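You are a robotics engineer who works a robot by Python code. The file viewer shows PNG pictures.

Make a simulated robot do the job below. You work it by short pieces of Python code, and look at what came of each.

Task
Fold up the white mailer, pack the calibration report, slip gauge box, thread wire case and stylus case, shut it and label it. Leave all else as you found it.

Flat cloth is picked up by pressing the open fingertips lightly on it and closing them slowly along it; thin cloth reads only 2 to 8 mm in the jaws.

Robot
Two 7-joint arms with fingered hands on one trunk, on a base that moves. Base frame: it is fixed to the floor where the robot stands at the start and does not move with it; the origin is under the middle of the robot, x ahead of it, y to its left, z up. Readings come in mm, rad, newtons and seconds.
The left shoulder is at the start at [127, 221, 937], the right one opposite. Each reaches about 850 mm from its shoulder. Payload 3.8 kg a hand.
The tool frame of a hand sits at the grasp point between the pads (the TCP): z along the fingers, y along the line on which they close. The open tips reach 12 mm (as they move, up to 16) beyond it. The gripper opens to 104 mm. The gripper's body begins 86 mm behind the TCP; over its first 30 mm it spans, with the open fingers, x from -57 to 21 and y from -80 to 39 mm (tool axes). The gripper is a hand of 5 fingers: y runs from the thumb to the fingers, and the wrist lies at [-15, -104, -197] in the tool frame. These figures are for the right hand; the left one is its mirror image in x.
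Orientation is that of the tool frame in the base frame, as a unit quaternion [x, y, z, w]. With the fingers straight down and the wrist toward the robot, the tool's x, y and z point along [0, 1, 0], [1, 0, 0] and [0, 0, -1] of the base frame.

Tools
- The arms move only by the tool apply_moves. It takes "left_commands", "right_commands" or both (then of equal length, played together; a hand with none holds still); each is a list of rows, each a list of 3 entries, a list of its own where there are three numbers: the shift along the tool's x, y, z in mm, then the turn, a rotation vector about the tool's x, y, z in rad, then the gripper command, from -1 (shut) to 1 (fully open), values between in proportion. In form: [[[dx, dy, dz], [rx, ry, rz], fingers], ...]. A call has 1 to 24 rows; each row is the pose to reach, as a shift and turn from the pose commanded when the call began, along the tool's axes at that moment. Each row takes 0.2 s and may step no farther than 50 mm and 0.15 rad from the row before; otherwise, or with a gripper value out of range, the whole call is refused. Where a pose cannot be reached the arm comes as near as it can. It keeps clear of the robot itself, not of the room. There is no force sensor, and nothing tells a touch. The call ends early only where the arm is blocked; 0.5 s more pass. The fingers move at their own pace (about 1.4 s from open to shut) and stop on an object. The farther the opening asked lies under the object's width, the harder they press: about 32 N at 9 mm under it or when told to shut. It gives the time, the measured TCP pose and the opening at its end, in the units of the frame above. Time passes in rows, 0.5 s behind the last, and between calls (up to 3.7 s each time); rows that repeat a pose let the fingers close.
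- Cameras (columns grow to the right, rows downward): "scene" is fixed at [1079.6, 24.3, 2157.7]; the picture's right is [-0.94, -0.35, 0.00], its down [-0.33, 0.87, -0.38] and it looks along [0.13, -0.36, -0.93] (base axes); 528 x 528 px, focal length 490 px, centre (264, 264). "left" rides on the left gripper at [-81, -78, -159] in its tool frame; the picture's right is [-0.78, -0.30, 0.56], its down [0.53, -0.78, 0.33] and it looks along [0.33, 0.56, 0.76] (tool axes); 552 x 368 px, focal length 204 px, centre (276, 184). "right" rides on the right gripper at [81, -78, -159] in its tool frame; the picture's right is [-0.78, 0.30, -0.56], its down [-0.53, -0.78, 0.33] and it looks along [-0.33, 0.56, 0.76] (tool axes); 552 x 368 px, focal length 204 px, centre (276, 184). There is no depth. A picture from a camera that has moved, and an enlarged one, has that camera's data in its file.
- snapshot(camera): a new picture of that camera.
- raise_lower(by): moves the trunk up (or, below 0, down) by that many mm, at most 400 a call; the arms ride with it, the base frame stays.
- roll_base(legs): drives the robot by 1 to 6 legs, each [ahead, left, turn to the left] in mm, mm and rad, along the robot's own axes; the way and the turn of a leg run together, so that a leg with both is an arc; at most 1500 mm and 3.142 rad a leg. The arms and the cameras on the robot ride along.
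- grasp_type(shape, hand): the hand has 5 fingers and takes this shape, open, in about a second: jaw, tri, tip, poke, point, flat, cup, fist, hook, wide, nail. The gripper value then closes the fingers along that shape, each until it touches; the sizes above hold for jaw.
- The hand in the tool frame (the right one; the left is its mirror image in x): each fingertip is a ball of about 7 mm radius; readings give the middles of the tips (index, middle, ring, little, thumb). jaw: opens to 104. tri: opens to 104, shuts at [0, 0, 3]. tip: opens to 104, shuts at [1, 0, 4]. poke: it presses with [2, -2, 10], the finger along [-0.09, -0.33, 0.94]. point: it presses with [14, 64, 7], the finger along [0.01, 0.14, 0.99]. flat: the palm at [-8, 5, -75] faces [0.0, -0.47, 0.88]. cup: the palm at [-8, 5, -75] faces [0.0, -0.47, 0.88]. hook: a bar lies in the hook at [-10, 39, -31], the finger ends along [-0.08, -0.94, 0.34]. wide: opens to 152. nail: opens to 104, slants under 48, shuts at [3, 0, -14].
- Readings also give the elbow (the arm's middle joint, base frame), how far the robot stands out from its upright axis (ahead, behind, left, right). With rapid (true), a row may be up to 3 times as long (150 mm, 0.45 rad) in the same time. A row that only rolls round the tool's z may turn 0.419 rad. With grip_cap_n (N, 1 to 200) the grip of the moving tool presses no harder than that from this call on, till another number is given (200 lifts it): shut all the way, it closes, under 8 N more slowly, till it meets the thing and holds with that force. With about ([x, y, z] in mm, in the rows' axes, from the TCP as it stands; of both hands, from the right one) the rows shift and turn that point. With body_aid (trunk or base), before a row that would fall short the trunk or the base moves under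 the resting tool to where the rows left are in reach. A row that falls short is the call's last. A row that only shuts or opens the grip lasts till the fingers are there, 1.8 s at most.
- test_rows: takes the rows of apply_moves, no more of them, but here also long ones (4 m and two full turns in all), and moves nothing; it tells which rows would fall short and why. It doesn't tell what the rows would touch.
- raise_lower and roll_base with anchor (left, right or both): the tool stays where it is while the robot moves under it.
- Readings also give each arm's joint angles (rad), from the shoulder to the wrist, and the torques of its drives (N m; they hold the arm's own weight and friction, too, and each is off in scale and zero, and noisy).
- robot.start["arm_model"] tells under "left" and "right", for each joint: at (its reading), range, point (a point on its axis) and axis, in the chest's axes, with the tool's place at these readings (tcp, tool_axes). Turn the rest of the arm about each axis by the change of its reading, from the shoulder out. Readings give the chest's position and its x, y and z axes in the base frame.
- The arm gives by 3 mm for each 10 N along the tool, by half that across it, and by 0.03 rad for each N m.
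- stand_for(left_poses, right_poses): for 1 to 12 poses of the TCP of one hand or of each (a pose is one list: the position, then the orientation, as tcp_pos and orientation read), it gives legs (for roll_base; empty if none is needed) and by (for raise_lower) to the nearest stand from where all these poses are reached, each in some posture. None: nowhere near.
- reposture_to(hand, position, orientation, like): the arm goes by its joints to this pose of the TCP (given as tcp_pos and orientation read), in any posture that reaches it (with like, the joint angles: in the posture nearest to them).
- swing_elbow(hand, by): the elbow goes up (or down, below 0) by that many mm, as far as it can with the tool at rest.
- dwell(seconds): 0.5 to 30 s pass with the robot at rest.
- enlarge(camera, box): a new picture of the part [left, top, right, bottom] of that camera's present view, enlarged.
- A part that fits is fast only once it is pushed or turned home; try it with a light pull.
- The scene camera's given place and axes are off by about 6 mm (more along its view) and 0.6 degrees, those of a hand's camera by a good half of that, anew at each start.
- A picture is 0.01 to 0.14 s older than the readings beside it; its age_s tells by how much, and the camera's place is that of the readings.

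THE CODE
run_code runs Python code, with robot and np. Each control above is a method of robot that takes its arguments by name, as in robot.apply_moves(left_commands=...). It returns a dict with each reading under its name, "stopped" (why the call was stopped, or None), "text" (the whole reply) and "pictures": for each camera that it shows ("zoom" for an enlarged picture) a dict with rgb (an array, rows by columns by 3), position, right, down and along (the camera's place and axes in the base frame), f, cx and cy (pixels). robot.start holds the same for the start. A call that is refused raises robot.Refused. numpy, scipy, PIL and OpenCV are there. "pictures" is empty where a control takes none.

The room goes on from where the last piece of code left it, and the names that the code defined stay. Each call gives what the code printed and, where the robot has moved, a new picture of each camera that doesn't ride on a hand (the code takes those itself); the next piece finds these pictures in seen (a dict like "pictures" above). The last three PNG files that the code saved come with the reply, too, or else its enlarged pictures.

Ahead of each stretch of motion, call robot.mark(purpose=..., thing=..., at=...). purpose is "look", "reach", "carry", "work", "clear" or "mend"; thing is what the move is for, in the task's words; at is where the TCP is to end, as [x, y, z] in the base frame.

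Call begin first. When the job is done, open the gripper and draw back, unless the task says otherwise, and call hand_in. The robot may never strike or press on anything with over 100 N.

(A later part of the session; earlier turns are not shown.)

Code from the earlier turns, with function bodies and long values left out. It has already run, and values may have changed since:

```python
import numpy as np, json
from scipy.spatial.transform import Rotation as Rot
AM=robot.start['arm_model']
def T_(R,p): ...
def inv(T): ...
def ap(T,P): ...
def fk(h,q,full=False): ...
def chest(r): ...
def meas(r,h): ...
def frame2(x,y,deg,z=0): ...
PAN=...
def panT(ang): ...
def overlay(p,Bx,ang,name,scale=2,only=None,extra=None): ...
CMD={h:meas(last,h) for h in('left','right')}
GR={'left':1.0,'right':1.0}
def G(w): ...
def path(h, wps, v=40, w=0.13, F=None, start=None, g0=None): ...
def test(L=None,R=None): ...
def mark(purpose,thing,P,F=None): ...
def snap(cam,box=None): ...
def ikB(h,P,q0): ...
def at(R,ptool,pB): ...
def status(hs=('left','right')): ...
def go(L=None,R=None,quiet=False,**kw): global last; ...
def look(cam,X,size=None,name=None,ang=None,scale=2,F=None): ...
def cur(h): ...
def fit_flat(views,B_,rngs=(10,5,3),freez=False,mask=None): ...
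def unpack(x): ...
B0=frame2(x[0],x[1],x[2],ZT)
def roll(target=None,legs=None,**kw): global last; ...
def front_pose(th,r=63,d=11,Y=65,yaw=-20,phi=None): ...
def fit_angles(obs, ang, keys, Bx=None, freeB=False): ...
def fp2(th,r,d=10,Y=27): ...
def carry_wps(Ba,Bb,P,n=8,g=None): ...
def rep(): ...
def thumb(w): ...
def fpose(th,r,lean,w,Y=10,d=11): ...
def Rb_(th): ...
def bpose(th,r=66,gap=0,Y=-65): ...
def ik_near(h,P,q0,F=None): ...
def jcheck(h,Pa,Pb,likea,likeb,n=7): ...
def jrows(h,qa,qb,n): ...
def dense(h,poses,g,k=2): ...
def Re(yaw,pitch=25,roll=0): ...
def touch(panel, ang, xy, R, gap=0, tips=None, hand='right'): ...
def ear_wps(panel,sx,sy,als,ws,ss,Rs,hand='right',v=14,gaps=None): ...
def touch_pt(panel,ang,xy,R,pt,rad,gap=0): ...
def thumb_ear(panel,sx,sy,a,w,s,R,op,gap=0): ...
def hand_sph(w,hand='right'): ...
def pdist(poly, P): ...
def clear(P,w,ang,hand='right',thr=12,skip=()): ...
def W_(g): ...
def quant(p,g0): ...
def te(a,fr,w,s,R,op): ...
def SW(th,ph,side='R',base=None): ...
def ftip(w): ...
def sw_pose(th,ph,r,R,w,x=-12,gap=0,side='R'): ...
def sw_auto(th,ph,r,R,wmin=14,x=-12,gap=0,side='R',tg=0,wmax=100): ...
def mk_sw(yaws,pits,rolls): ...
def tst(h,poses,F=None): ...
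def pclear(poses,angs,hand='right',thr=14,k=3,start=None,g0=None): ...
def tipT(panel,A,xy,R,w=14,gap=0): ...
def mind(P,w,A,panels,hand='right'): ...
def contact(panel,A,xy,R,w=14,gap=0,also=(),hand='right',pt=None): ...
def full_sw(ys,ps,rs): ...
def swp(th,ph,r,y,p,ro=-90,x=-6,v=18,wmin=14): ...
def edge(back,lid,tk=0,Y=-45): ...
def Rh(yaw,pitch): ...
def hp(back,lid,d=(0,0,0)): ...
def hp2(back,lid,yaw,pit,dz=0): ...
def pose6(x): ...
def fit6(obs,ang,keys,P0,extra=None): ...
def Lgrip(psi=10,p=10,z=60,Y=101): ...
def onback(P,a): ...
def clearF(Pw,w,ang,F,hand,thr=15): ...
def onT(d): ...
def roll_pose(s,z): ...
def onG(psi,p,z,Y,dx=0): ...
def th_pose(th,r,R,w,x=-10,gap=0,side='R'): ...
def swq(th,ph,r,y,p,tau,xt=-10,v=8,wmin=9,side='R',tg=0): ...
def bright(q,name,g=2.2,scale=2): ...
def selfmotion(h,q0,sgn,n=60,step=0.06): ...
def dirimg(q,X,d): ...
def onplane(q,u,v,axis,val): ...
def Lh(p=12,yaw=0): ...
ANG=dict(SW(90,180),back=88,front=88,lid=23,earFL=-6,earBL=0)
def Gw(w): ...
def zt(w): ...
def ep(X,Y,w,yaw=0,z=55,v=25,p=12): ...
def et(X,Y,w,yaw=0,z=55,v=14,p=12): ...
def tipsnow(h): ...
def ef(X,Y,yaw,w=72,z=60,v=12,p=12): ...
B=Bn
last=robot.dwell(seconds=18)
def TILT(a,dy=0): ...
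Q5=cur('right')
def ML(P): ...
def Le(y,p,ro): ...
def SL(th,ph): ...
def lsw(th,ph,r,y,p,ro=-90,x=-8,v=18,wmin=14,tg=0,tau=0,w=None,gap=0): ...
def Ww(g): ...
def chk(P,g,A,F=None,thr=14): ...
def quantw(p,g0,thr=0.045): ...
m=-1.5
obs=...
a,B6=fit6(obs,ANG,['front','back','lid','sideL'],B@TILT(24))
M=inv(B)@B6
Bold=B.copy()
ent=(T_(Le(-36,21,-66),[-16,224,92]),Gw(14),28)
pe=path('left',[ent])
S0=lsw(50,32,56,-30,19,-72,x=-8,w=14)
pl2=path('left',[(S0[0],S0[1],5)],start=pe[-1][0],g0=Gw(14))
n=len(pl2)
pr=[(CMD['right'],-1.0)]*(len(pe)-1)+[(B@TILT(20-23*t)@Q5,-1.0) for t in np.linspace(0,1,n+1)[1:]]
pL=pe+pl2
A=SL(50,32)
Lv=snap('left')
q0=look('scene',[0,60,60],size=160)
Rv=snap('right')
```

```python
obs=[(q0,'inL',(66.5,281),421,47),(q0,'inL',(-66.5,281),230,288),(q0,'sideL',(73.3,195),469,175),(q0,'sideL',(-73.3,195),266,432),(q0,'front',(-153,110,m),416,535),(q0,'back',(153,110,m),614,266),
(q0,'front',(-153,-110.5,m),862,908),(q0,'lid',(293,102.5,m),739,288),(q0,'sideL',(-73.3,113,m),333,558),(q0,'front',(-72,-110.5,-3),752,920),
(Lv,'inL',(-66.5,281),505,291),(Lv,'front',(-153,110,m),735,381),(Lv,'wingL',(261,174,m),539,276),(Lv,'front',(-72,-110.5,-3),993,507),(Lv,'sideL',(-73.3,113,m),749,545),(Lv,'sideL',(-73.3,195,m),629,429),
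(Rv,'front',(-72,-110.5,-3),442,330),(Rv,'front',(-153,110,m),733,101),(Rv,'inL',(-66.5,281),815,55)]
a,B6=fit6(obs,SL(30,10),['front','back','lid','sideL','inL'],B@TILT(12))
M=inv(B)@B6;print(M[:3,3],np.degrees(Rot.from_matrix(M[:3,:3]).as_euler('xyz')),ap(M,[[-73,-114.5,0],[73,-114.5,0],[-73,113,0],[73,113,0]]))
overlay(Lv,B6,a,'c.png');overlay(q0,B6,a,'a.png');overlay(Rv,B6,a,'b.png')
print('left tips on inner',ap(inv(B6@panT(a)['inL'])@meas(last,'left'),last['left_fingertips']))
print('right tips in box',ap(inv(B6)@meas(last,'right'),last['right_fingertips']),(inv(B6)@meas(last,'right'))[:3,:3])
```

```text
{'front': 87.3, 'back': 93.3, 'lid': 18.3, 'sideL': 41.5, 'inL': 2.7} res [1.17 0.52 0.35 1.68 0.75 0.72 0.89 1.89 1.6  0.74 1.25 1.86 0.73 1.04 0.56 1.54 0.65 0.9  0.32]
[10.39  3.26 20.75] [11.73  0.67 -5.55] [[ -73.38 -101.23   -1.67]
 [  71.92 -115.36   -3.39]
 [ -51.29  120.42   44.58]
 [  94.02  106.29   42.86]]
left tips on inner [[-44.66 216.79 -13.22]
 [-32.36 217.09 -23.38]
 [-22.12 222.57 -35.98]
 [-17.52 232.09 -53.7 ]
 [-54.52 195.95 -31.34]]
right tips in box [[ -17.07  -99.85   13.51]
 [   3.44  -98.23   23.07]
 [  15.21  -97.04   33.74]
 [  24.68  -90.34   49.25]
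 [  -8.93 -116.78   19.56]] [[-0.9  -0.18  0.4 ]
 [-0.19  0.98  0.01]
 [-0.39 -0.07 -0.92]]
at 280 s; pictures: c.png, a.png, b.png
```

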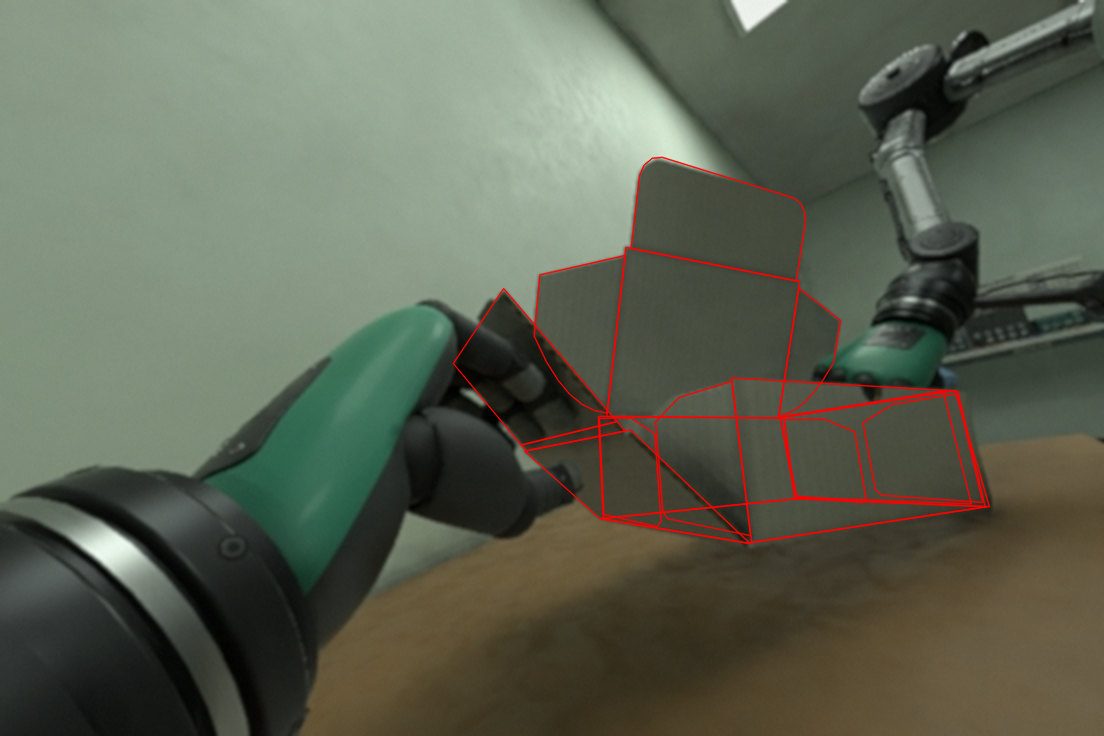

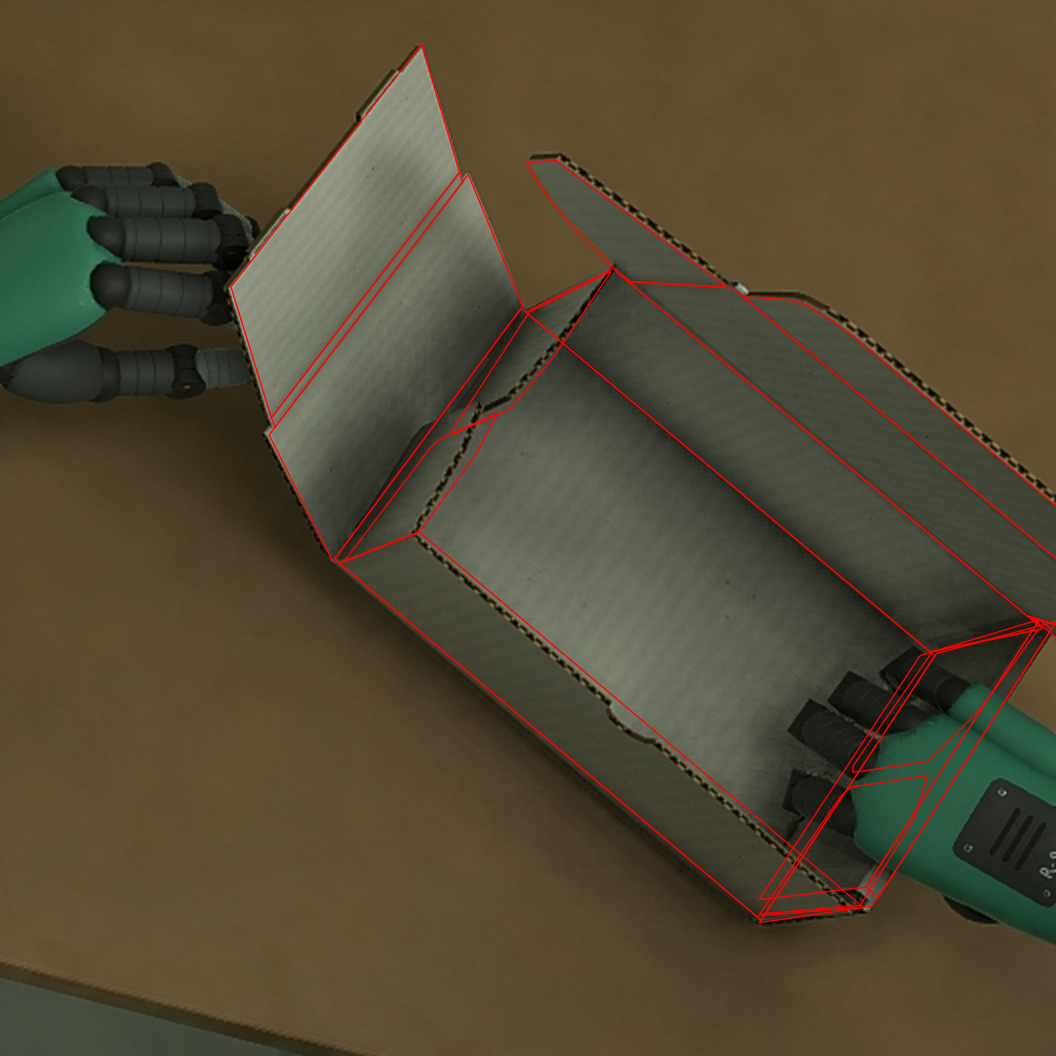

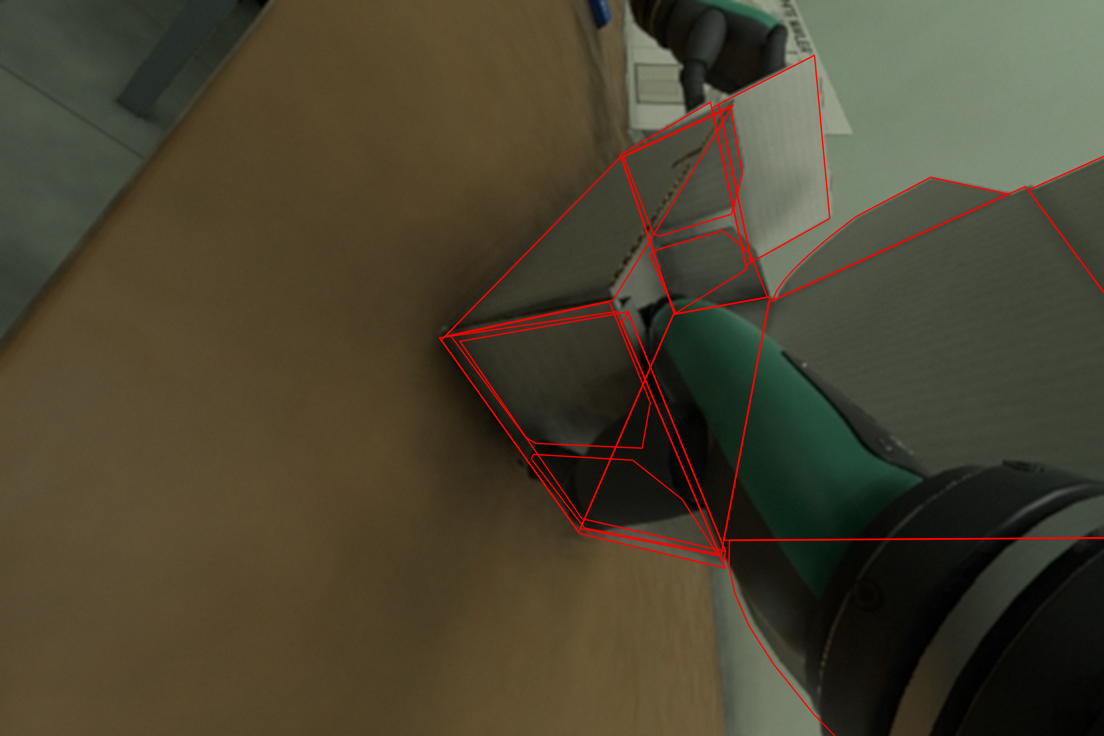

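```python
B=B@frame2(8.3,5.8,-4.5);ANG.update(lid=20,back=91,front=88)
S1=lsw(68,14,40,-22,20,-80,x=-22,w=40,v=10);S2=lsw(86,28,52,-13,22,-87,x=-16,tg=3,v=10)
for s in(S1,S2): chk(s[0],s[1],SL(s[3],s[4]))
print(cur('left')[:3,3])
p=quantw(path('left',[S1,S2],w=0.08),GR['left']);test(p)
mark('work','mailer: raise the left side wall',S2[0])
go(p);status(['right'])
A=SL(86,28)
Lv=snap('left');overlay(Lv,B,A,'c.png')
q0=look('scene',[0,40,60],size=160);overlay(q0,B,A,'a.png')
Rv=snap('right');overlay(Rv,B,A,'b.png')
```

```text
[-33. 174.  99.] w 40 wrist [-119.  378.   67.] cam [-183.  298.   94.] ['inL:idx0 0', 'bench:wrist 29']
[-23. 123. 113.] w 54 wrist [-64. 341.  90.] cam [-145.  274.  104.] ['wingL:lit2 12', 'earFL:th0 10', 'sideL:th0 2', 'spL:th0 3', 'inL:idx0 0']
[-40.2  186.82 113.45]
10 rows: every row is in reach
left fingertips at the last pose, as now bent (base frame): [[896.0, -507.0, 976.0], [896.0, -524.0, 975.0], [898.0, -540.0, 977.0], [908.0, -557.0, 981.0], [908.0, -512.0, 949.0]]
left tcpB [-25.16 125.58 116.5 ] lag [-1.9   2.76  3.38] rot [-8.28 -0.83 -3.44] w 54.8 q [1.23, 0.61, -1.61, 0.66, 0.2, 1.8, 1.2] elb [-326.35  208.19  233.1 ]
   tipsB [[-25.3, 107.7, 150.2], [-9.1, 112.9, 146.5], [6.4, 119.9, 147.5], [18.2, 133.6, 153.5], [-28.8, 134.6, 82.9]] 
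   tipsT [[-6.1, 37.5, 3.8], [11.0, 34.4, 3.8], [0.3, -34.8, 3.4]] tau [13.34, -1.75, 3.98, 0.65, -0.07, -0.36, -0.15]
right tcpB [  -5.76 -114.78   20.  ] lag [ 1.83  2.59 10.25] rot [24.98 -3.9  -9.36] w 8.8 q [-0.98, 2.55, 0.48, 2.22, 2.84, 0.45, -1.53] elb [ -16.56 -459.97  442.  ]
   tipsB [[-16.9, -103.0, 15.0], [3.1, -104.6, 24.5], [15.9, -104.8, 34.4], [25.7, -101.6, 50.8], [-9.9, -121.6, 15.1]] 
   tipsT [[11.1, 12.7, 2.4], [-10.8, 9.1, 1.3], [6.4, -6.6, 1.5]] tau [3.08, 3.45, -0.64, 3.12, 0.54, -2.23, -0.09]
at 283 s; pictures: scene, c.png, a.png, b.png
```

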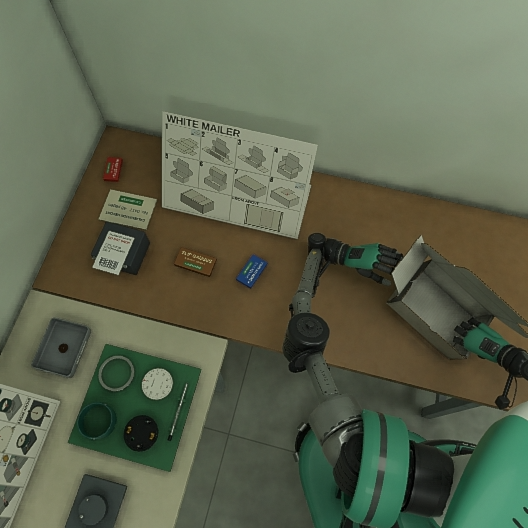

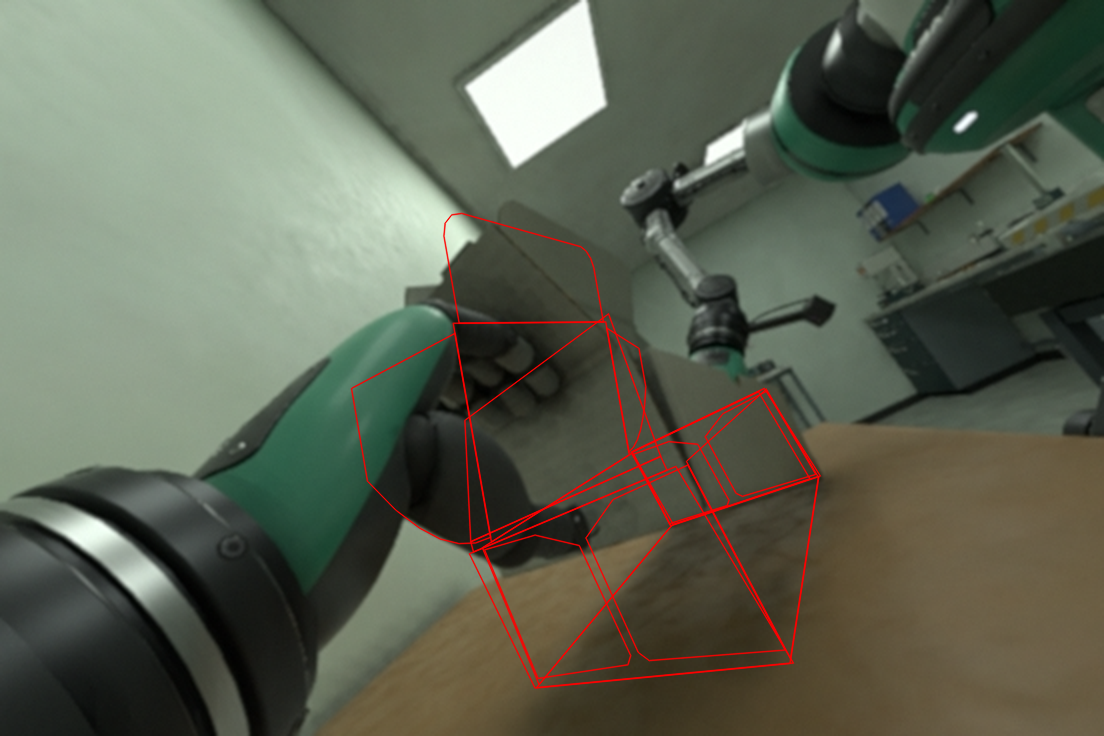

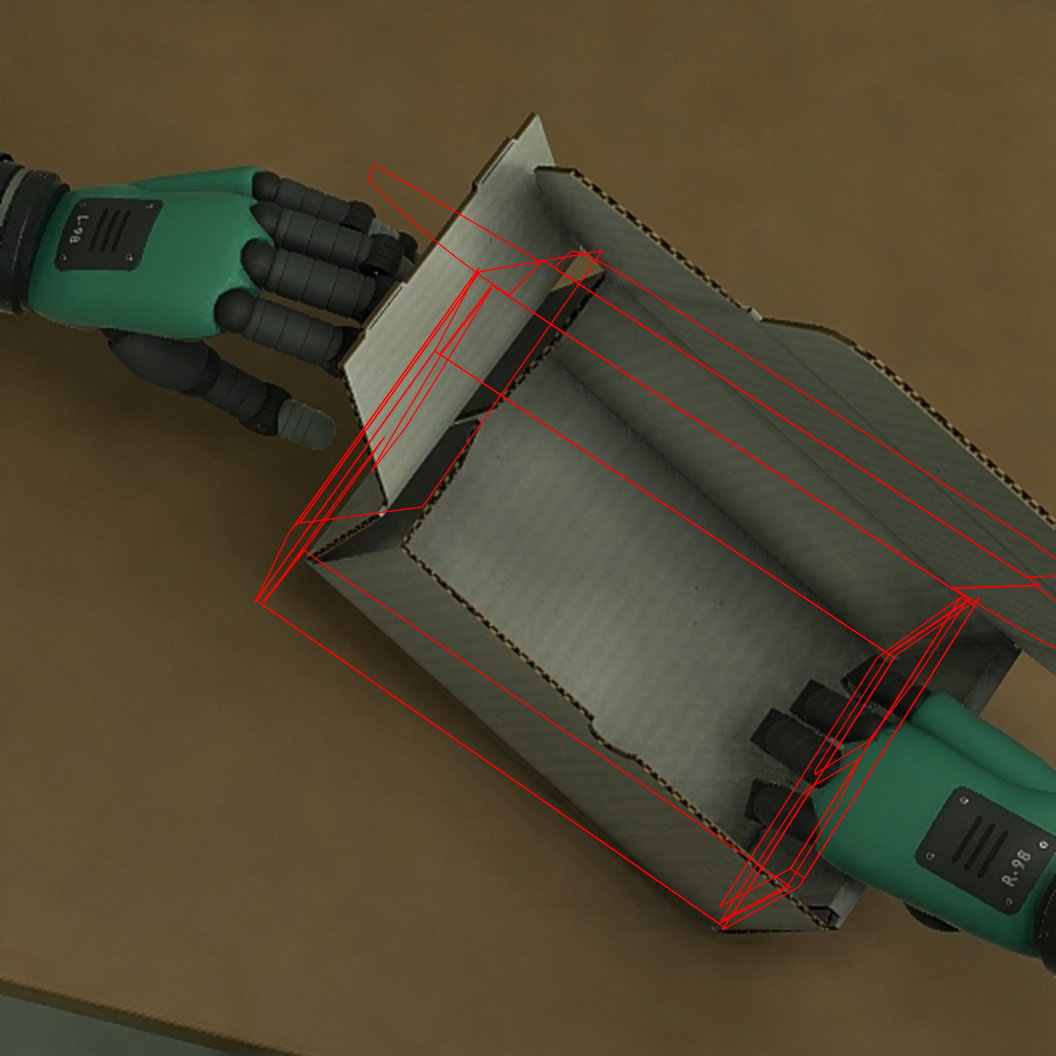

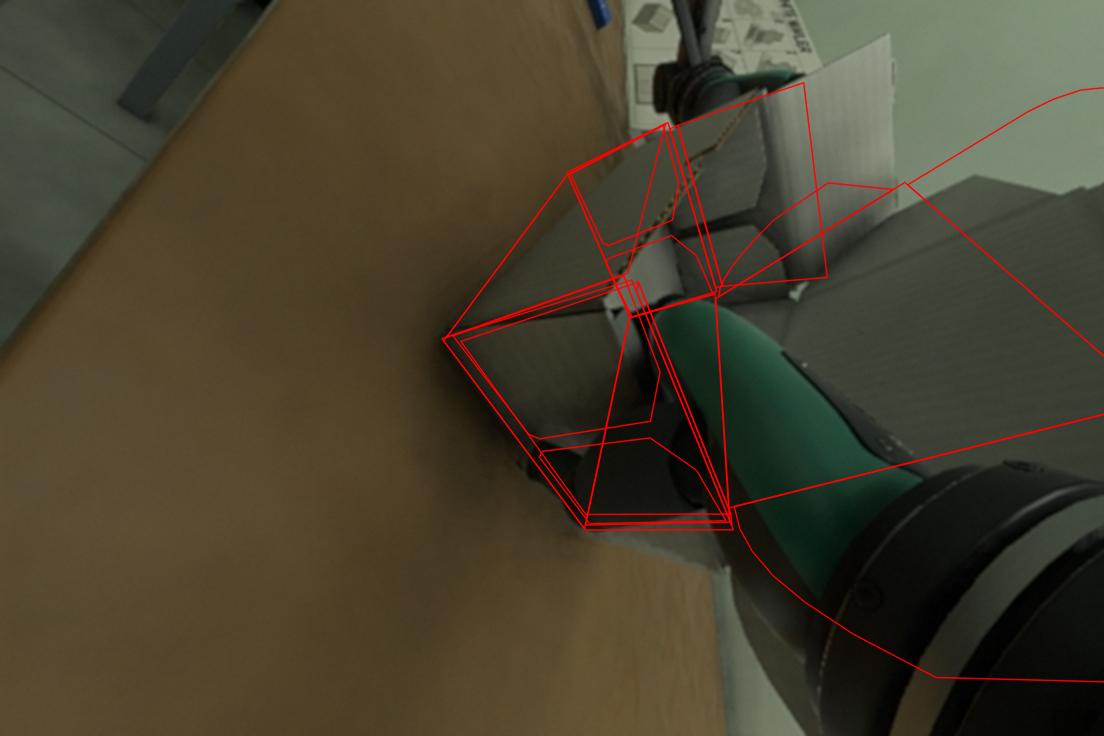

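```python
obs=[(q0,'inL',(66.5,281),537,114),(q0,'inL',(-66.5,281),346,367),(q0,'sideL',(73.3,195),581,247),(q0,'sideL',(-73.3,195),383,513),(q0,'front',(-153,110,m),405,547),(q0,'back',(153,110,m),604,274),
(q0,'front',(-153,-110.5,m),830,926),(q0,'lid',(293,102.5,m),752,312),(q0,'sideL',(-73.3,113,m),309,558),(q0,'front',(-72,-110.5,-3),718,931),(q0,'wingL',(261,174,m),575,171),(q0,'wingL',(215,174,m),536,170),
(Lv,'inL',(-66.5,281),508,201),(Lv,'front',(-72,-110.5,-3),820,476),(Lv,'sideL',(-73.3,113,m),706,512),(Lv,'sideL',(73.3,113,m),503,577),
(Rv,'front',(-72,-110.5,-3),443,338),(Rv,'front',(-153,110,m),757,91),(Rv,'inL',(-66.5,281),889,33),(Rv,'wingL',(261,174,m),976,176)]
a,B6=fit6(obs,dict(SL(80,0),inL=-10),['front','back','lid','sideL','inL','wingL'],B@TILT(14))
M=inv(B)@B6;print(M[:3,3],np.degrees(Rot.from_matrix(M[:3,:3]).as_euler('xyz')),ap(M,[[-73,-114.5,0],[73,-114.5,0],[-73,113,0],[73,113,0]]))
overlay(Lv,B6,a,'c.png');overlay(q0,B6,a,'a.png');overlay(Rv,B6,a,'b.png')
print('left tips on inner',ap(inv(B6@panT(a)['inL'])@meas(last,'left'),last['left_fingertips']))
print('wing in inner frame',ap(inv(panT(a)['inL'])@panT(a)['wingL'],[(x,y,0) for x,y in PAN['wingL'][3]]))
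print('right tips in box',ap(inv(B6)@meas(last,'right'),last['right_fingertips']),(inv(B6)@meas(last,'right'))[:3,:3])
```

```text
{'front': 88.1, 'back': 92.7, 'lid': 17.7, 'sideL': 80.8, 'inL': -37.1, 'wingL': -1.4} res [1.5  2.66 2.14 2.28 1.51 0.95 2.11 1.16 2.86 0.74 0.53 0.81 8.1  1.33 1.19 2.98 1.53 0.78 2.37 1.97]
[ 2.01 -5.08 29.7 ] [15.4  -0.56 -0.8 ] [[ -72.23 -114.45   -1.43]
 [  73.75 -116.48    0.  ]
 [ -69.76  104.87   58.99]
 [  76.22  102.83   60.42]]
left tips on inner [[-27.69 208.62 -11.5 ]
 [-11.64 208.05 -18.13]
 [  3.82 212.48 -23.86]
 [ 15.46 224.63 -32.74]
 [-32.23 164.62 -69.05]]
wing in inner frame [[ 67.15 181.12  14.66]
 [ 66.75 191.52   7.45]
 [ 65.28 203.5    2.62]
 [ 62.77 217.42  -0.18]
 [ 59.2  232.92  -0.6 ]
 [ 54.57 250.37   1.  ]
 [ 48.22 271.42   5.65]
 [ 32.14 301.21  36.79]
 [ 21.54 265.64 103.01]]
right tips in box [[ -17.72  -98.46   12.04]
 [   2.4   -97.34   21.39]
 [  15.33  -94.73   30.85]
 [  25.2   -87.13   45.69]
 [ -10.44 -116.28   17.03]] [[-0.91 -0.17  0.38]
 [-0.21  0.98 -0.05]
 [-0.36 -0.13 -0.92]]
at 283 s; pictures: c.png, a.png, b.png
```

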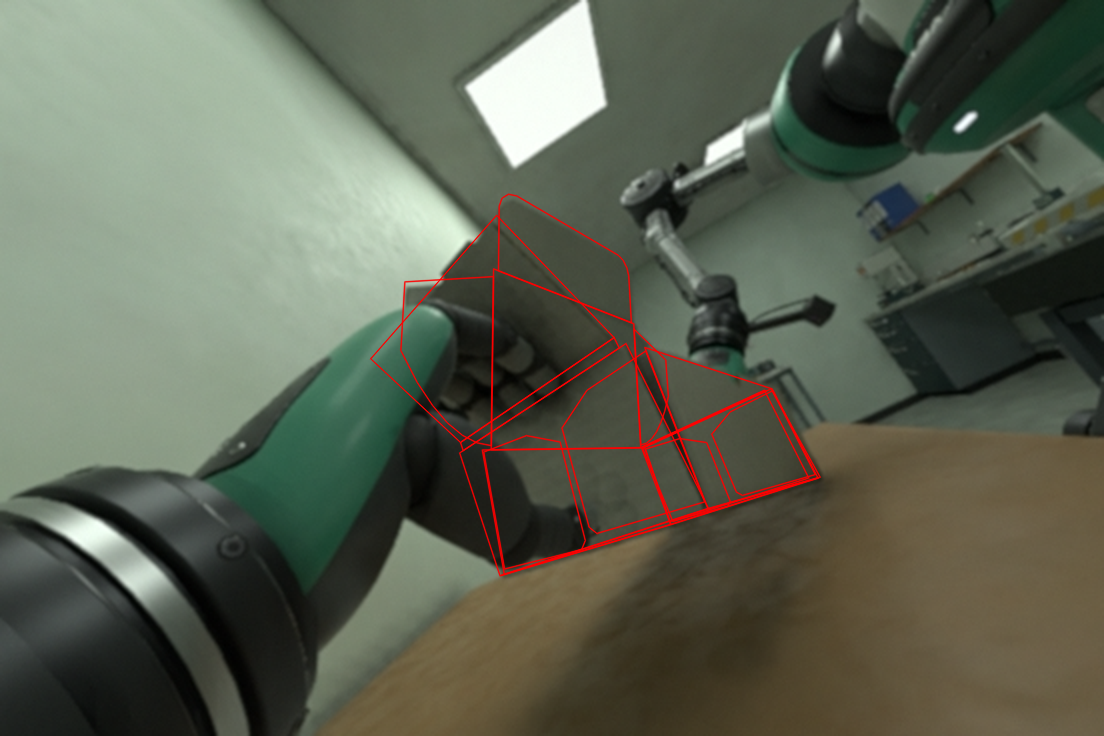

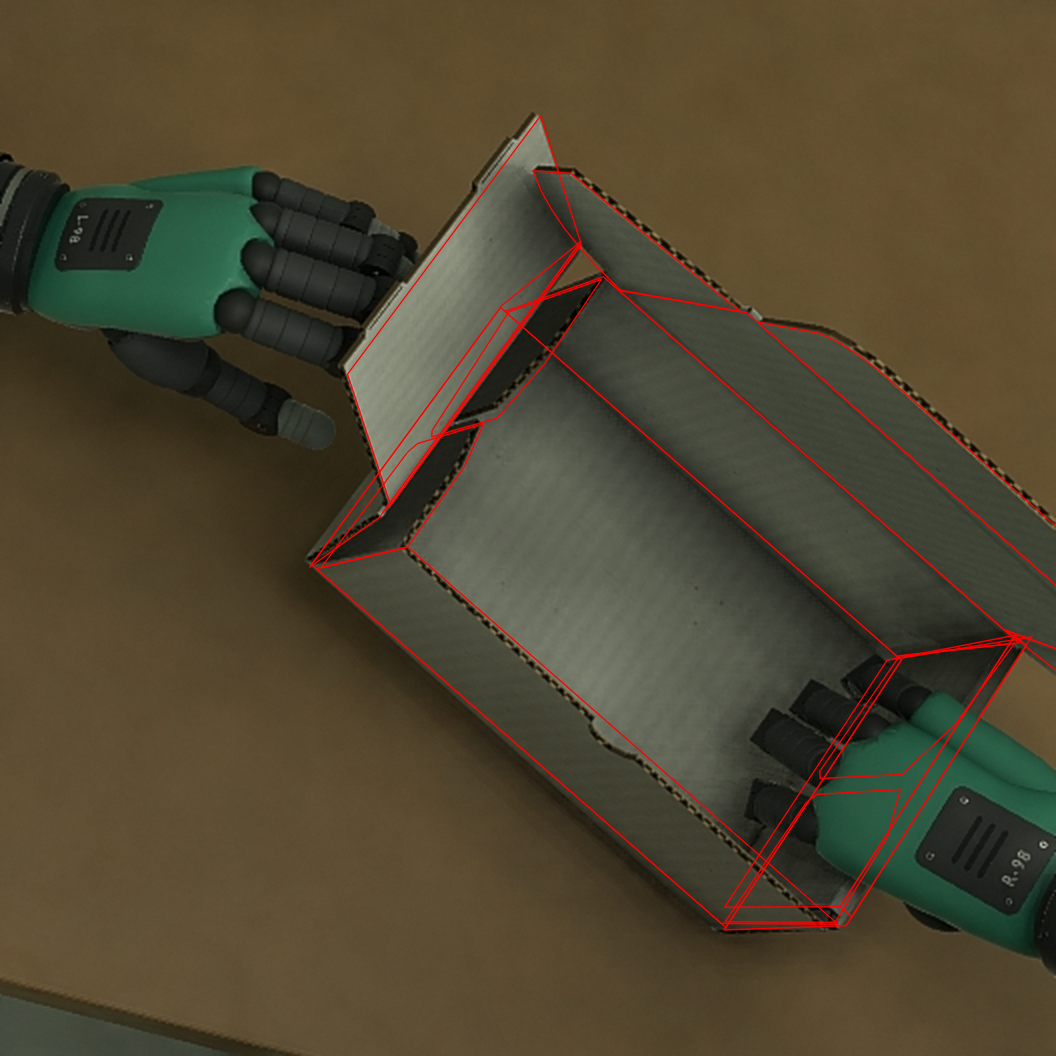

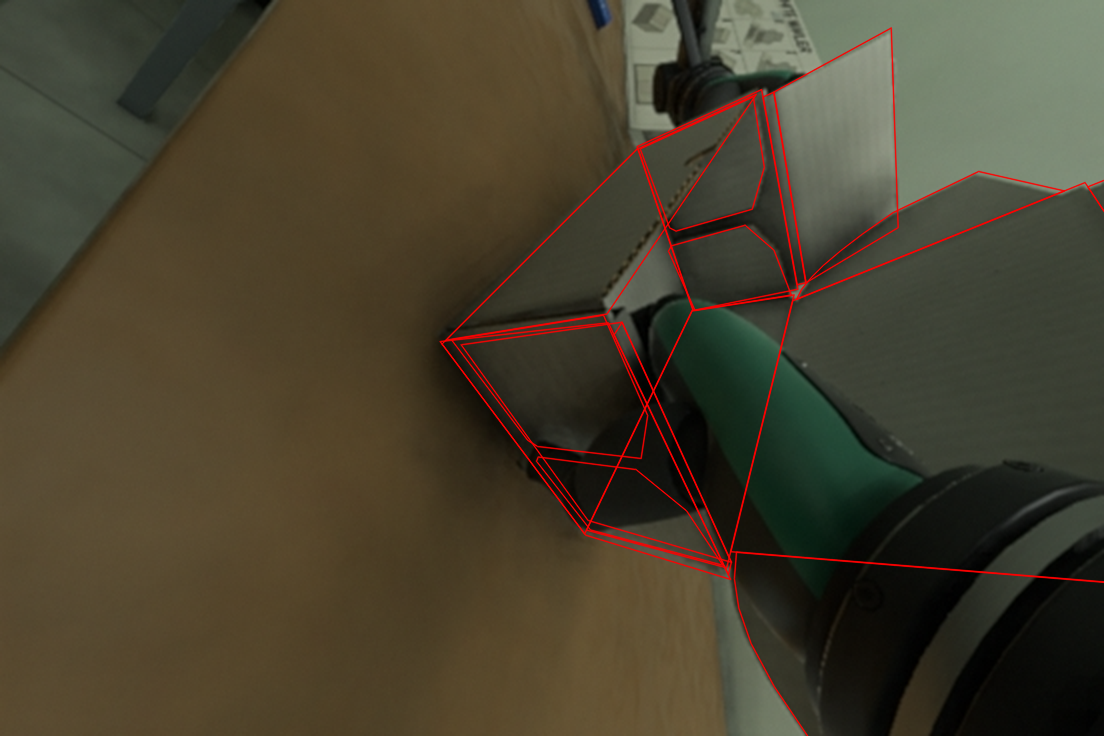

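```python
B=B@frame2(-3,0,2.0)
def touch(panel,A,xy,R,w=14,gap=0,hand='left',sgn=1,also=(),pt=None):
    Tp=panT(A)[panel];pt=ftip(w)*([-1,1,1] if hand=='left' else 1) if pt is None else pt
    for d in np.arange(90,-5,-1.0):
        P=at(R,pt,ap(Tp,[*xy,d if sgn>0 else -3-d]))
        if mind(P,w,A,(panel,)+tuple(also),hand)<=gap: break
    return P
ANG.update(sideL=48,spL=-5,inL=-10,lid=20)
def LA(l,**k): return dict(ANG,lid=l,**k)
back=[(T_(Le(-20,21,-82),[-32,170,112]),Gw(30),16),(T_(Le(-30,21,-76),[-60,215,95]),Gw(14),22),(T_(Le(-42,22,-72),[-135,215,100]),Gw(14),35),(T_(Le(-48,24,-72),[-110,150,175]),Gw(14),45)]
push=[(touch('lid',LA(l),(258,40),Le(y,p,-72),gap=g,also=('wingL','tuck')),Gw(14),v) for l,y,p,g,v in((20,-52,22,12,45),(20,-52,22,0,20),(5,-53,24,0,22),(-12,-54,27,0,22),(-30,-55,31,0,22),(-48,-56,35,0,18))]
for s in back: chk(s[0],s[1],ANG)
for s,l in zip(push,(20,20,5,-12,-30,-48)): chk(s[0],s[1],LA(l))
pL=quantw(path('left',back+push),GR['left'])
pR=path('right',[(inv(B)@Bold@Q5,-1,1)],w=0.015);print(len(pR))
test(pL,pR)
```

```text
[-32. 170. 112.] w 30 wrist [-107.  378.   85.] cam [-176.  301.  107.] ['spL:th0 12', 'inL:th2 -14']
[-60. 215.  95.] w 14 wrist [-180.  401.   68.] cam [-229.  312.  100.] ['inL:ring0 -9', 'bench:wrist 30']
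[-135.  215.  100.] w 14 wrist [-296.  368.   78.] cam [-321.  271.  114.] []
[-110.  150.  175.] w 14 wrist [-287.  285.  161.] cam [-300.  185.  195.] []
[ -1.  40. 162.] w 14 wrist [-187.  162.  140.] cam [-194.   62.  176.] ['lid:ring0 11']
[ 10.  40. 166.] w 14 wrist [-176.  162.  144.] cam [-183.   62.  180.] ['lid:ring0 -1', 'tuck:ring2 8', 'wingL:lit1 5']
[ 33.  40. 176.] w 14 wrist [-155.  159.  162.] cam [-160.   59.  196.] ['lid:ring0 -0', 'wingL:lit1 10']
[ 63.  40. 180.] w 14 wrist [-127.  157.  178.] cam [-129.   55.  209.] ['lid:ring0 -0', 'wingL:lit0 13']
[ 95.  40. 175.] w 14 wrist [-97. 153. 187.] cam [-95.  50. 215.] ['lid:ring0 -0', 'wingL:lit0 13']
[125.  41. 158.] w 14 wrist [-68. 149. 186.] cam [-63.  45. 209.] ['lid:ring0 -1', 'wingL:lit0 13']
4
21 rows: every row is in reach
left fingertips at the last pose, as now bent (base frame): [[774.0, -648.0, 1037.0], [787.0, -656.0, 1030.0], [802.0, -665.0, 1029.0], [820.0, -668.0, 1034.0], [794.0, -608.0, 980.0]]
right fingertips at the last pose, as now bent (base frame): [[685.0, -450.0, 855.0], [678.0, -469.0, 865.0], [674.0, -482.0, 875.0], [674.0, -492.0, 892.0], [666.0, -452.0, 856.0]]
at 283 s; pictures: scene
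```

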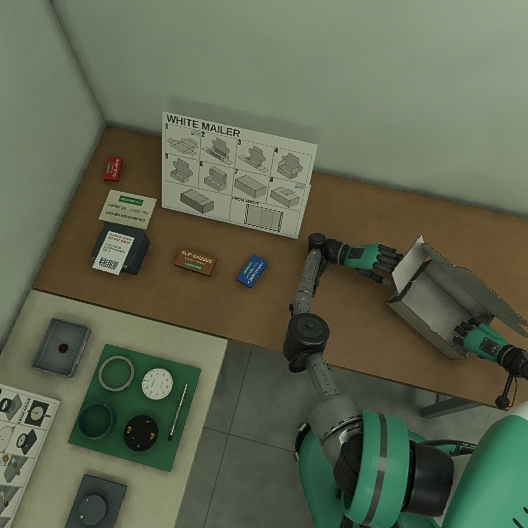

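```python
pL=quantw(path('left',back),GR['left'])
pR=[(CMD['right'],-1.0)]*3+path('right',[(inv(B)@Bold@Q5,-1,1)],w=0.02)
mark('mend','mailer: lid, to move its wing out of the way',back[-1][0])
go(pL,pR)
A=ANG
Lv=snap('left');overlay(Lv,B,A,'c.png')
q0=look('scene',[0,40,60],size=170);overlay(q0,B,A,'a.png')
Rv=snap('right');overlay(Rv,B,A,'b.png')
```

```text
left tcpB [-111.56  149.71  176.1 ] lag [-1.56 -0.29  1.1 ] rot [ 9.14 -1.12  2.32] w 14.4 q [1.04, 1.6, -1.52, 1.99, 0.68, 0.86, 0.86] elb [-567.3   272.71  332.5 ]
   tipsB [[-105.3, 142.0, 188.4], [-95.2, 155.6, 184.8], [-89.5, 170.3, 181.3], [-89.0, 189.7, 183.5], [-116.5, 148.4, 161.4]] 
   tipsT [[-6.1, 14.1, 3.9], [11.1, 15.4, 4.0], [0.3, -15.2, 3.5]] tau [6.16, 5.27, 7.24, -0.32, 0.45, 0.69, 0.0]
right tcpB [  -7.53 -114.1    20.2 ] lag [ 1.14  3.57 10.26] rot [ 7.88 -6.23 -9.81] w 8.8 q [-1.0, 2.51, 0.49, 2.22, 2.79, 0.46, -1.53] elb [ -25.74 -473.71  432.8 ]
   tipsB [[-19.0, -101.9, 13.7], [3.2, -103.4, 24.8], [14.5, -105.4, 34.9], [24.3, -103.1, 51.4], [-11.2, -119.5, 16.6]] 
   tipsT [[12.5, 12.3, 3.8], [-12.2, 9.9, 2.3], [5.1, -5.4, 0.6]] tau [4.29, 2.48, -0.85, 2.7, 0.54, -1.84, -0.07]
at 286 s; pictures: scene, c.png, a.png, b.png
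```

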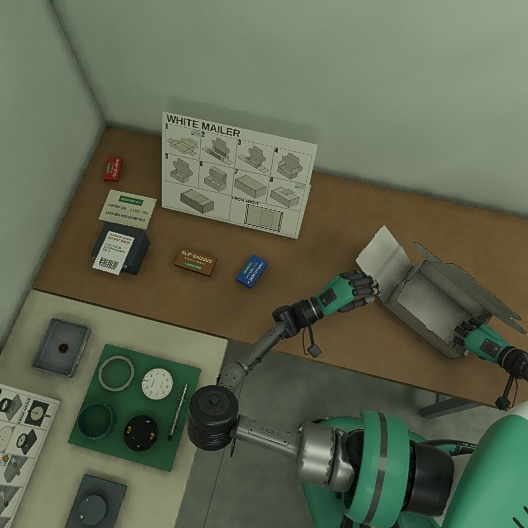

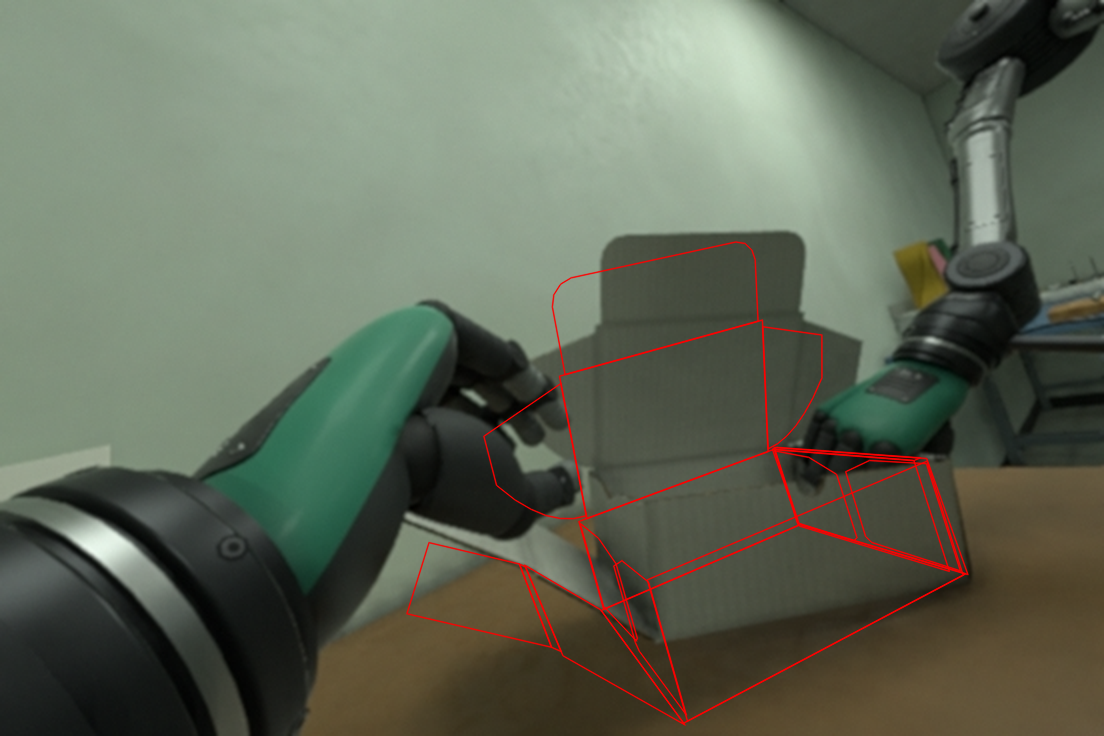

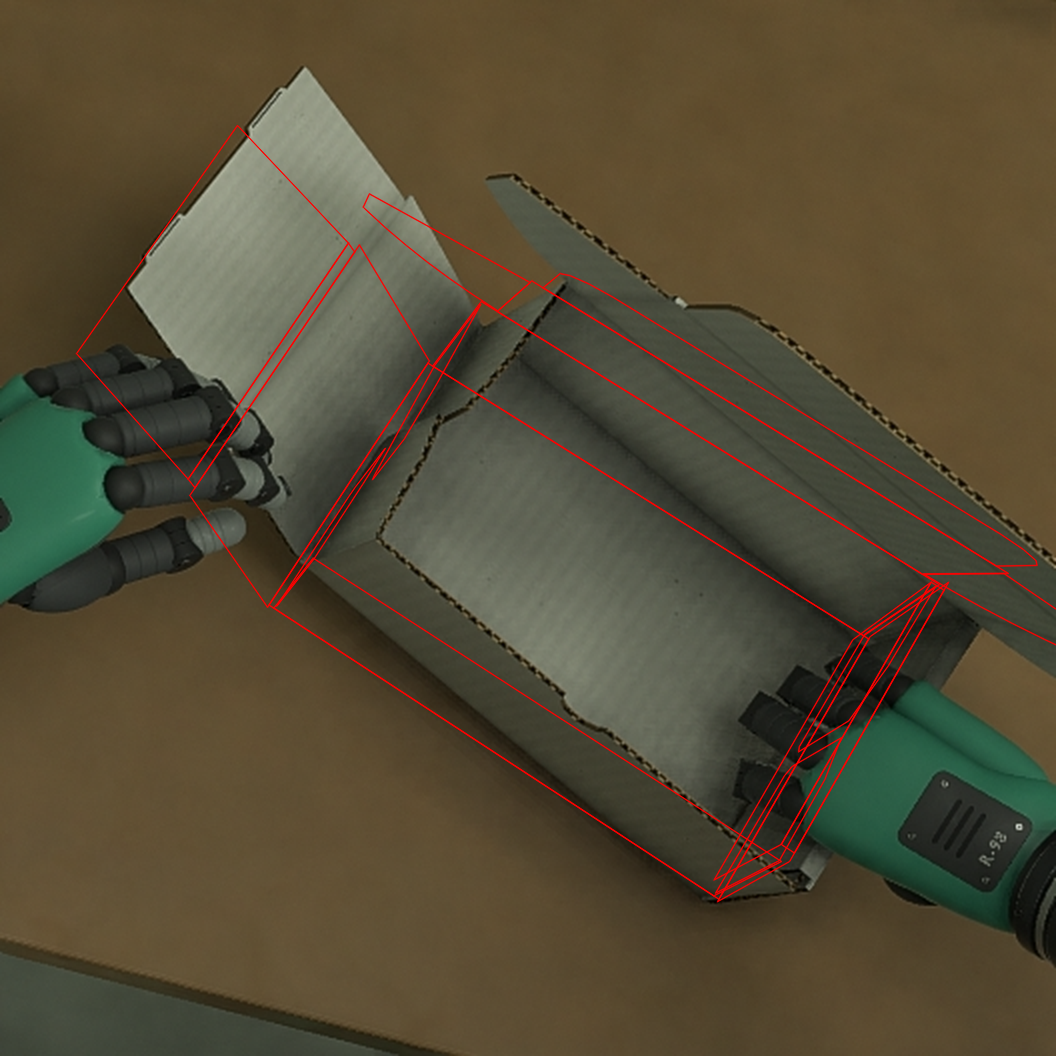

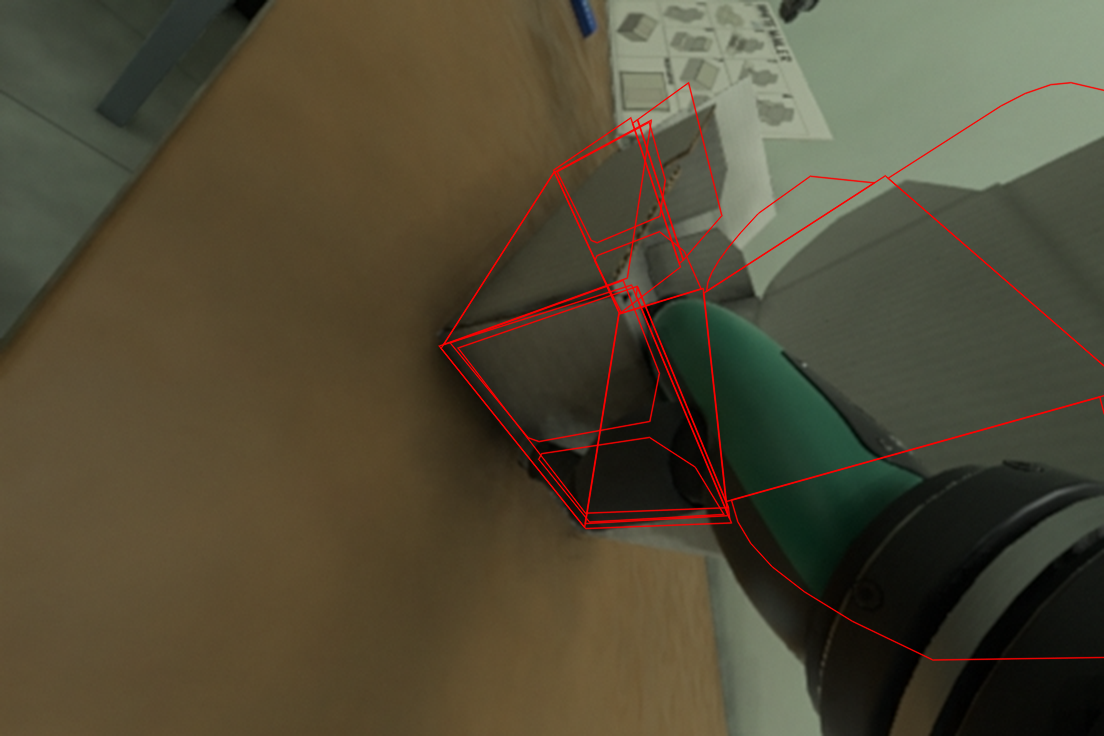

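```python
print(inv(B)@chest(last))
qc=np.array(last['right_joint angles'])
Pm=inv(B)@meas(last,'right')
rel=[(Pm,G(44),10),(Pm@T_(np.eye(3),[0,6,-55]),G(50),30),(Pm@T_(np.eye(3),[0,6,-105]),G(50),40)]
print([r[0][:3,3] for r in rel],tst('right',rel))
rng=np.random.default_rng(0)
rg=np.array(AM['right']['range'])
for yaw,pit in((0,80),(0,65),(8,72)):
    P=T_(Rh(yaw,pit),[-73,-45,55]);Pa=P@T_(np.eye(3),[0,0,-65])
    print(yaw,pit,'rows:',tst('right',rel+[(Pa,0),(P,0)])[:160])
    sol=[]
    for k in range(14):
        q,e=ikB('right',P,rng.uniform(rg[:,0],rg[:,1]))
        if e<2e-3 and not any(np.abs(q-s).max()<0.3 for s in sol): sol.append(q)
    for q in sol: print('   ',q.round(2).tolist(),ap(inv(B0)@chest(last),fk('right',q,True)[1][3]).round(0))
```

```text
[[   0.92   -0.39    0.09 -424.35]
 [   0.39    0.92    0.04 -222.17]
 [  -0.09   -0.      1.    346.2 ]
 [   0.      0.      0.      1.  ]]
[array([  -7.53, -114.1 ,   20.2 ]), array([ -30.03, -119.56,   70.45]), array([ -49.8 , -129.86,  115.2 ])] right hand would fall short: row 3 (row 3: joint 2, 5 at its end (1 is at the shoulder); short by 20.0 mm and 0.017 rad; another posture of the arm reaches the last pose; with body_aid the robot looks for a place from which the rows are in reach)
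0 80 rows: right hand would fall short: row 3, 4, 5 (row 3: joint 2, 5 at its end (1 is at the shoulder); short by 20.0 mm and 0.017 rad; another posture of the arm reache
    [0.12, -0.21, -0.87, 2.03, -0.91, -1.75, 0.87] [-377. -191.   62.]
    [2.0, -0.0, -2.13, 2.03, -2.05, 1.56, -0.64] [-120. -241.  423.]
    [0.07, -0.25, -0.85, 2.03, 2.19, 1.71, -2.3] [-388. -182.   65.]
0 65 rows: right hand would fall short: row 3, 4, 5 (row 3: joint 2, 5 at its end (1 is at the shoulder); short by 20.0 mm and 0.017 rad; another posture of the arm reache
    [2.01, -0.22, -2.22, 2.0, -2.1, 1.72, -0.46] [-133. -181.  422.]
    [-0.02, -0.18, -0.94, 2.0, 1.93, 1.53, -2.16] [-418. -200.   60.]
    [0.03, -0.14, -0.97, 2.0, -1.17, -1.59, 1.0] [-403. -210.   57.]
8 72 rows: right hand would fall short: row 3, 4, 5 (row 3: joint 2, 5 at its end (1 is at the shoulder); short by 20.0 mm and 0.017 rad; another posture of the arm reache
    [0.06, -0.1, -0.92, 2.1, -0.94, -1.59, 0.85] [-393. -222.   54.]
    [2.03, -0.06, -2.2, 2.1, -2.21, 1.59, -0.59] [-124. -225.  429.]
at 286 s; pictures: scene
```

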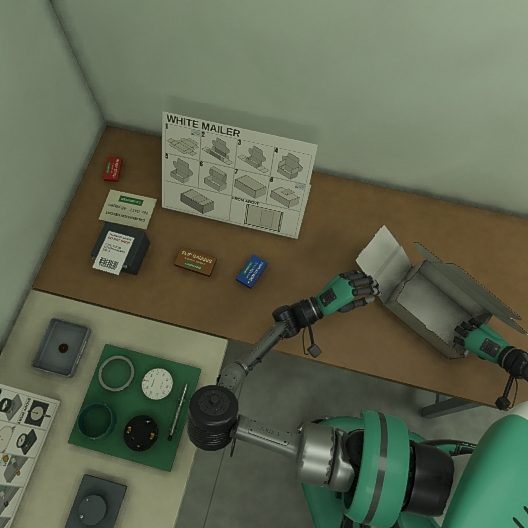

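```python
obs=[(q0,'inL',(66.5,281),305,67),(q0,'inL',(-66.5,281),128,289),(q0,'sideL',(73.3,195),413,196),(q0,'front',(-153,110,m),381,540),(q0,'back',(153,110,m),565,285),
(q0,'front',(-153,-110.5,m),803,887),(q0,'lid',(293,102.5,m),678,300),(q0,'sideL',(-73.3,113,m),302,562),(q0,'front',(-72,-110.5,-3),707,901),(q0,'wingL',(261,174,m),514,177),(q0,'wingL',(215,174,m),488,179),
(Lv,'front',(-72,-110.5,-3),970,573),(Lv,'sideL',(-73.3,113,m),657,642),(Lv,'wingR',(261,-174,m),862,341),(Lv,'lid',(293,102.5,m),596,326),
(Rv,'front',(-72,-110.5,-3),440,332),(Rv,'front',(-153,110,m),714,104),(Rv,'inL',(-66.5,281),749,80),(Rv,'wingL',(261,174,m),906,180)]
a,B6=fit6(obs,dict(SL(45,0),inL=-10),['front','back','lid','sideL','inL'],B@TILT(11))
M=inv(B)@B6;print(M[:3,3],np.degrees(Rot.from_matrix(M[:3,:3]).as_euler('xyz')),ap(M,[[-73,-114.5,0],[73,-114.5,0],[-73,113,0],[73,113,0]]))
ANG.update(sideL=a['sideL'],spL=a['inL']/2,inL=a['inL']/2)
push=[(touch('lid',LA(l),(258,5),Le(y,p,-72),gap=g,also=('wingL','tuck')),Gw(14),v) for l,y,p,g,v in((20,-54,30,14,45),(20,-54,30,0,18),(5,-55,31,0,22),(-12,-56,33,0,22),(-30,-57,36,0,22),(-48,-58,39,0,18))]
pL=path('left',push,F=B6)
for (P,g) in pL[:6]: chk(inv(B)@P,g,LA(20),F=M)
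for s,l in zip(push[2:],(5,-12,-30,-48)): chk(M@s[0],s[1],LA(l),F=M)
test(pL)
print(ap(inv(B0)@B6@panT(LA(-50))['tuck'],[[369,97,0],[369,-97,0]]),ap(inv(B0)@B6@panT(LA(-50))['wingR'],[[261,-174,0]]))
```

```text
{'front': 86.0, 'back': 93.2, 'lid': 18.6, 'sideL': 35.7, 'inL': -9.3} res [1.02 1.23 0.49 0.45 1.54 1.72 1.4  0.96 0.74 1.43 2.13 2.79 1.49 1.17 1.04 0.14 1.53 1.55 1.64]
[ 3.71 -3.48 20.61] [10.8   1.12 -2.82] [[ -75.15 -112.2     0.59]
 [  70.65 -119.38   -2.27]
 [ -63.32  110.96   43.22]
 [  82.48  103.77   40.36]]
[-87. 114. 176.] w 15 wrist [-266.  247.  172.] cam [-278.  146.  201.] []
[-65.  78. 178.] w 15 wrist [-245.  209.  183.] cam [-255.  106.  207.] []
[-42.  41. 179.] w 14 wrist [-224.  170.  195.] cam [-232.   66.  213.] []
[-19.   5. 180.] w 14 wrist [-202.  131.  206.] cam [-209.   25.  219.] []
[  3. -29. 182.] w 14 wrist [-181.   93.  216.] cam [-186.  -13.  225.] ['lid:ring0 12']
[ 20. -31. 188.] w 14 wrist [-164.   90.  223.] cam [-169.  -16.  231.] ['lid:ring0 -6', 'tuck:lit2 -3']
[ 39. -33. 195.] w 14 wrist [-147.   84.  233.] cam [-150.  -22.  240.] ['lid:ring0 -0', 'tuck:lit2 13']
[ 70. -35. 198.] w 14 wrist [-118.   77.  242.] cam [-118.  -29.  247.] ['lid:ring0 -1']
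[102. -36. 191.] w 14 wrist [-86.  71. 246.] cam [-84. -36. 248.] ['lid:ring0 -1']
[131. -34. 174.] w 14 wrist [-58.  66. 240.] cam [-53. -40. 238.] ['lid:ring0 -1']
12 rows: every row is in reach
left fingertips at the last pose, as now bent (base frame): [[703.0, -620.0, 1032.0], [716.0, -631.0, 1032.0], [730.0, -639.0, 1034.0], [747.0, -643.0, 1043.0], [719.0, -606.0, 1012.0]]
[[ 272.05  -55.59  255.67]
 [ 193.55 -229.23  219.32]] [[  92.19 -252.18  136.9 ]]
at 286 s; pictures: scene
```

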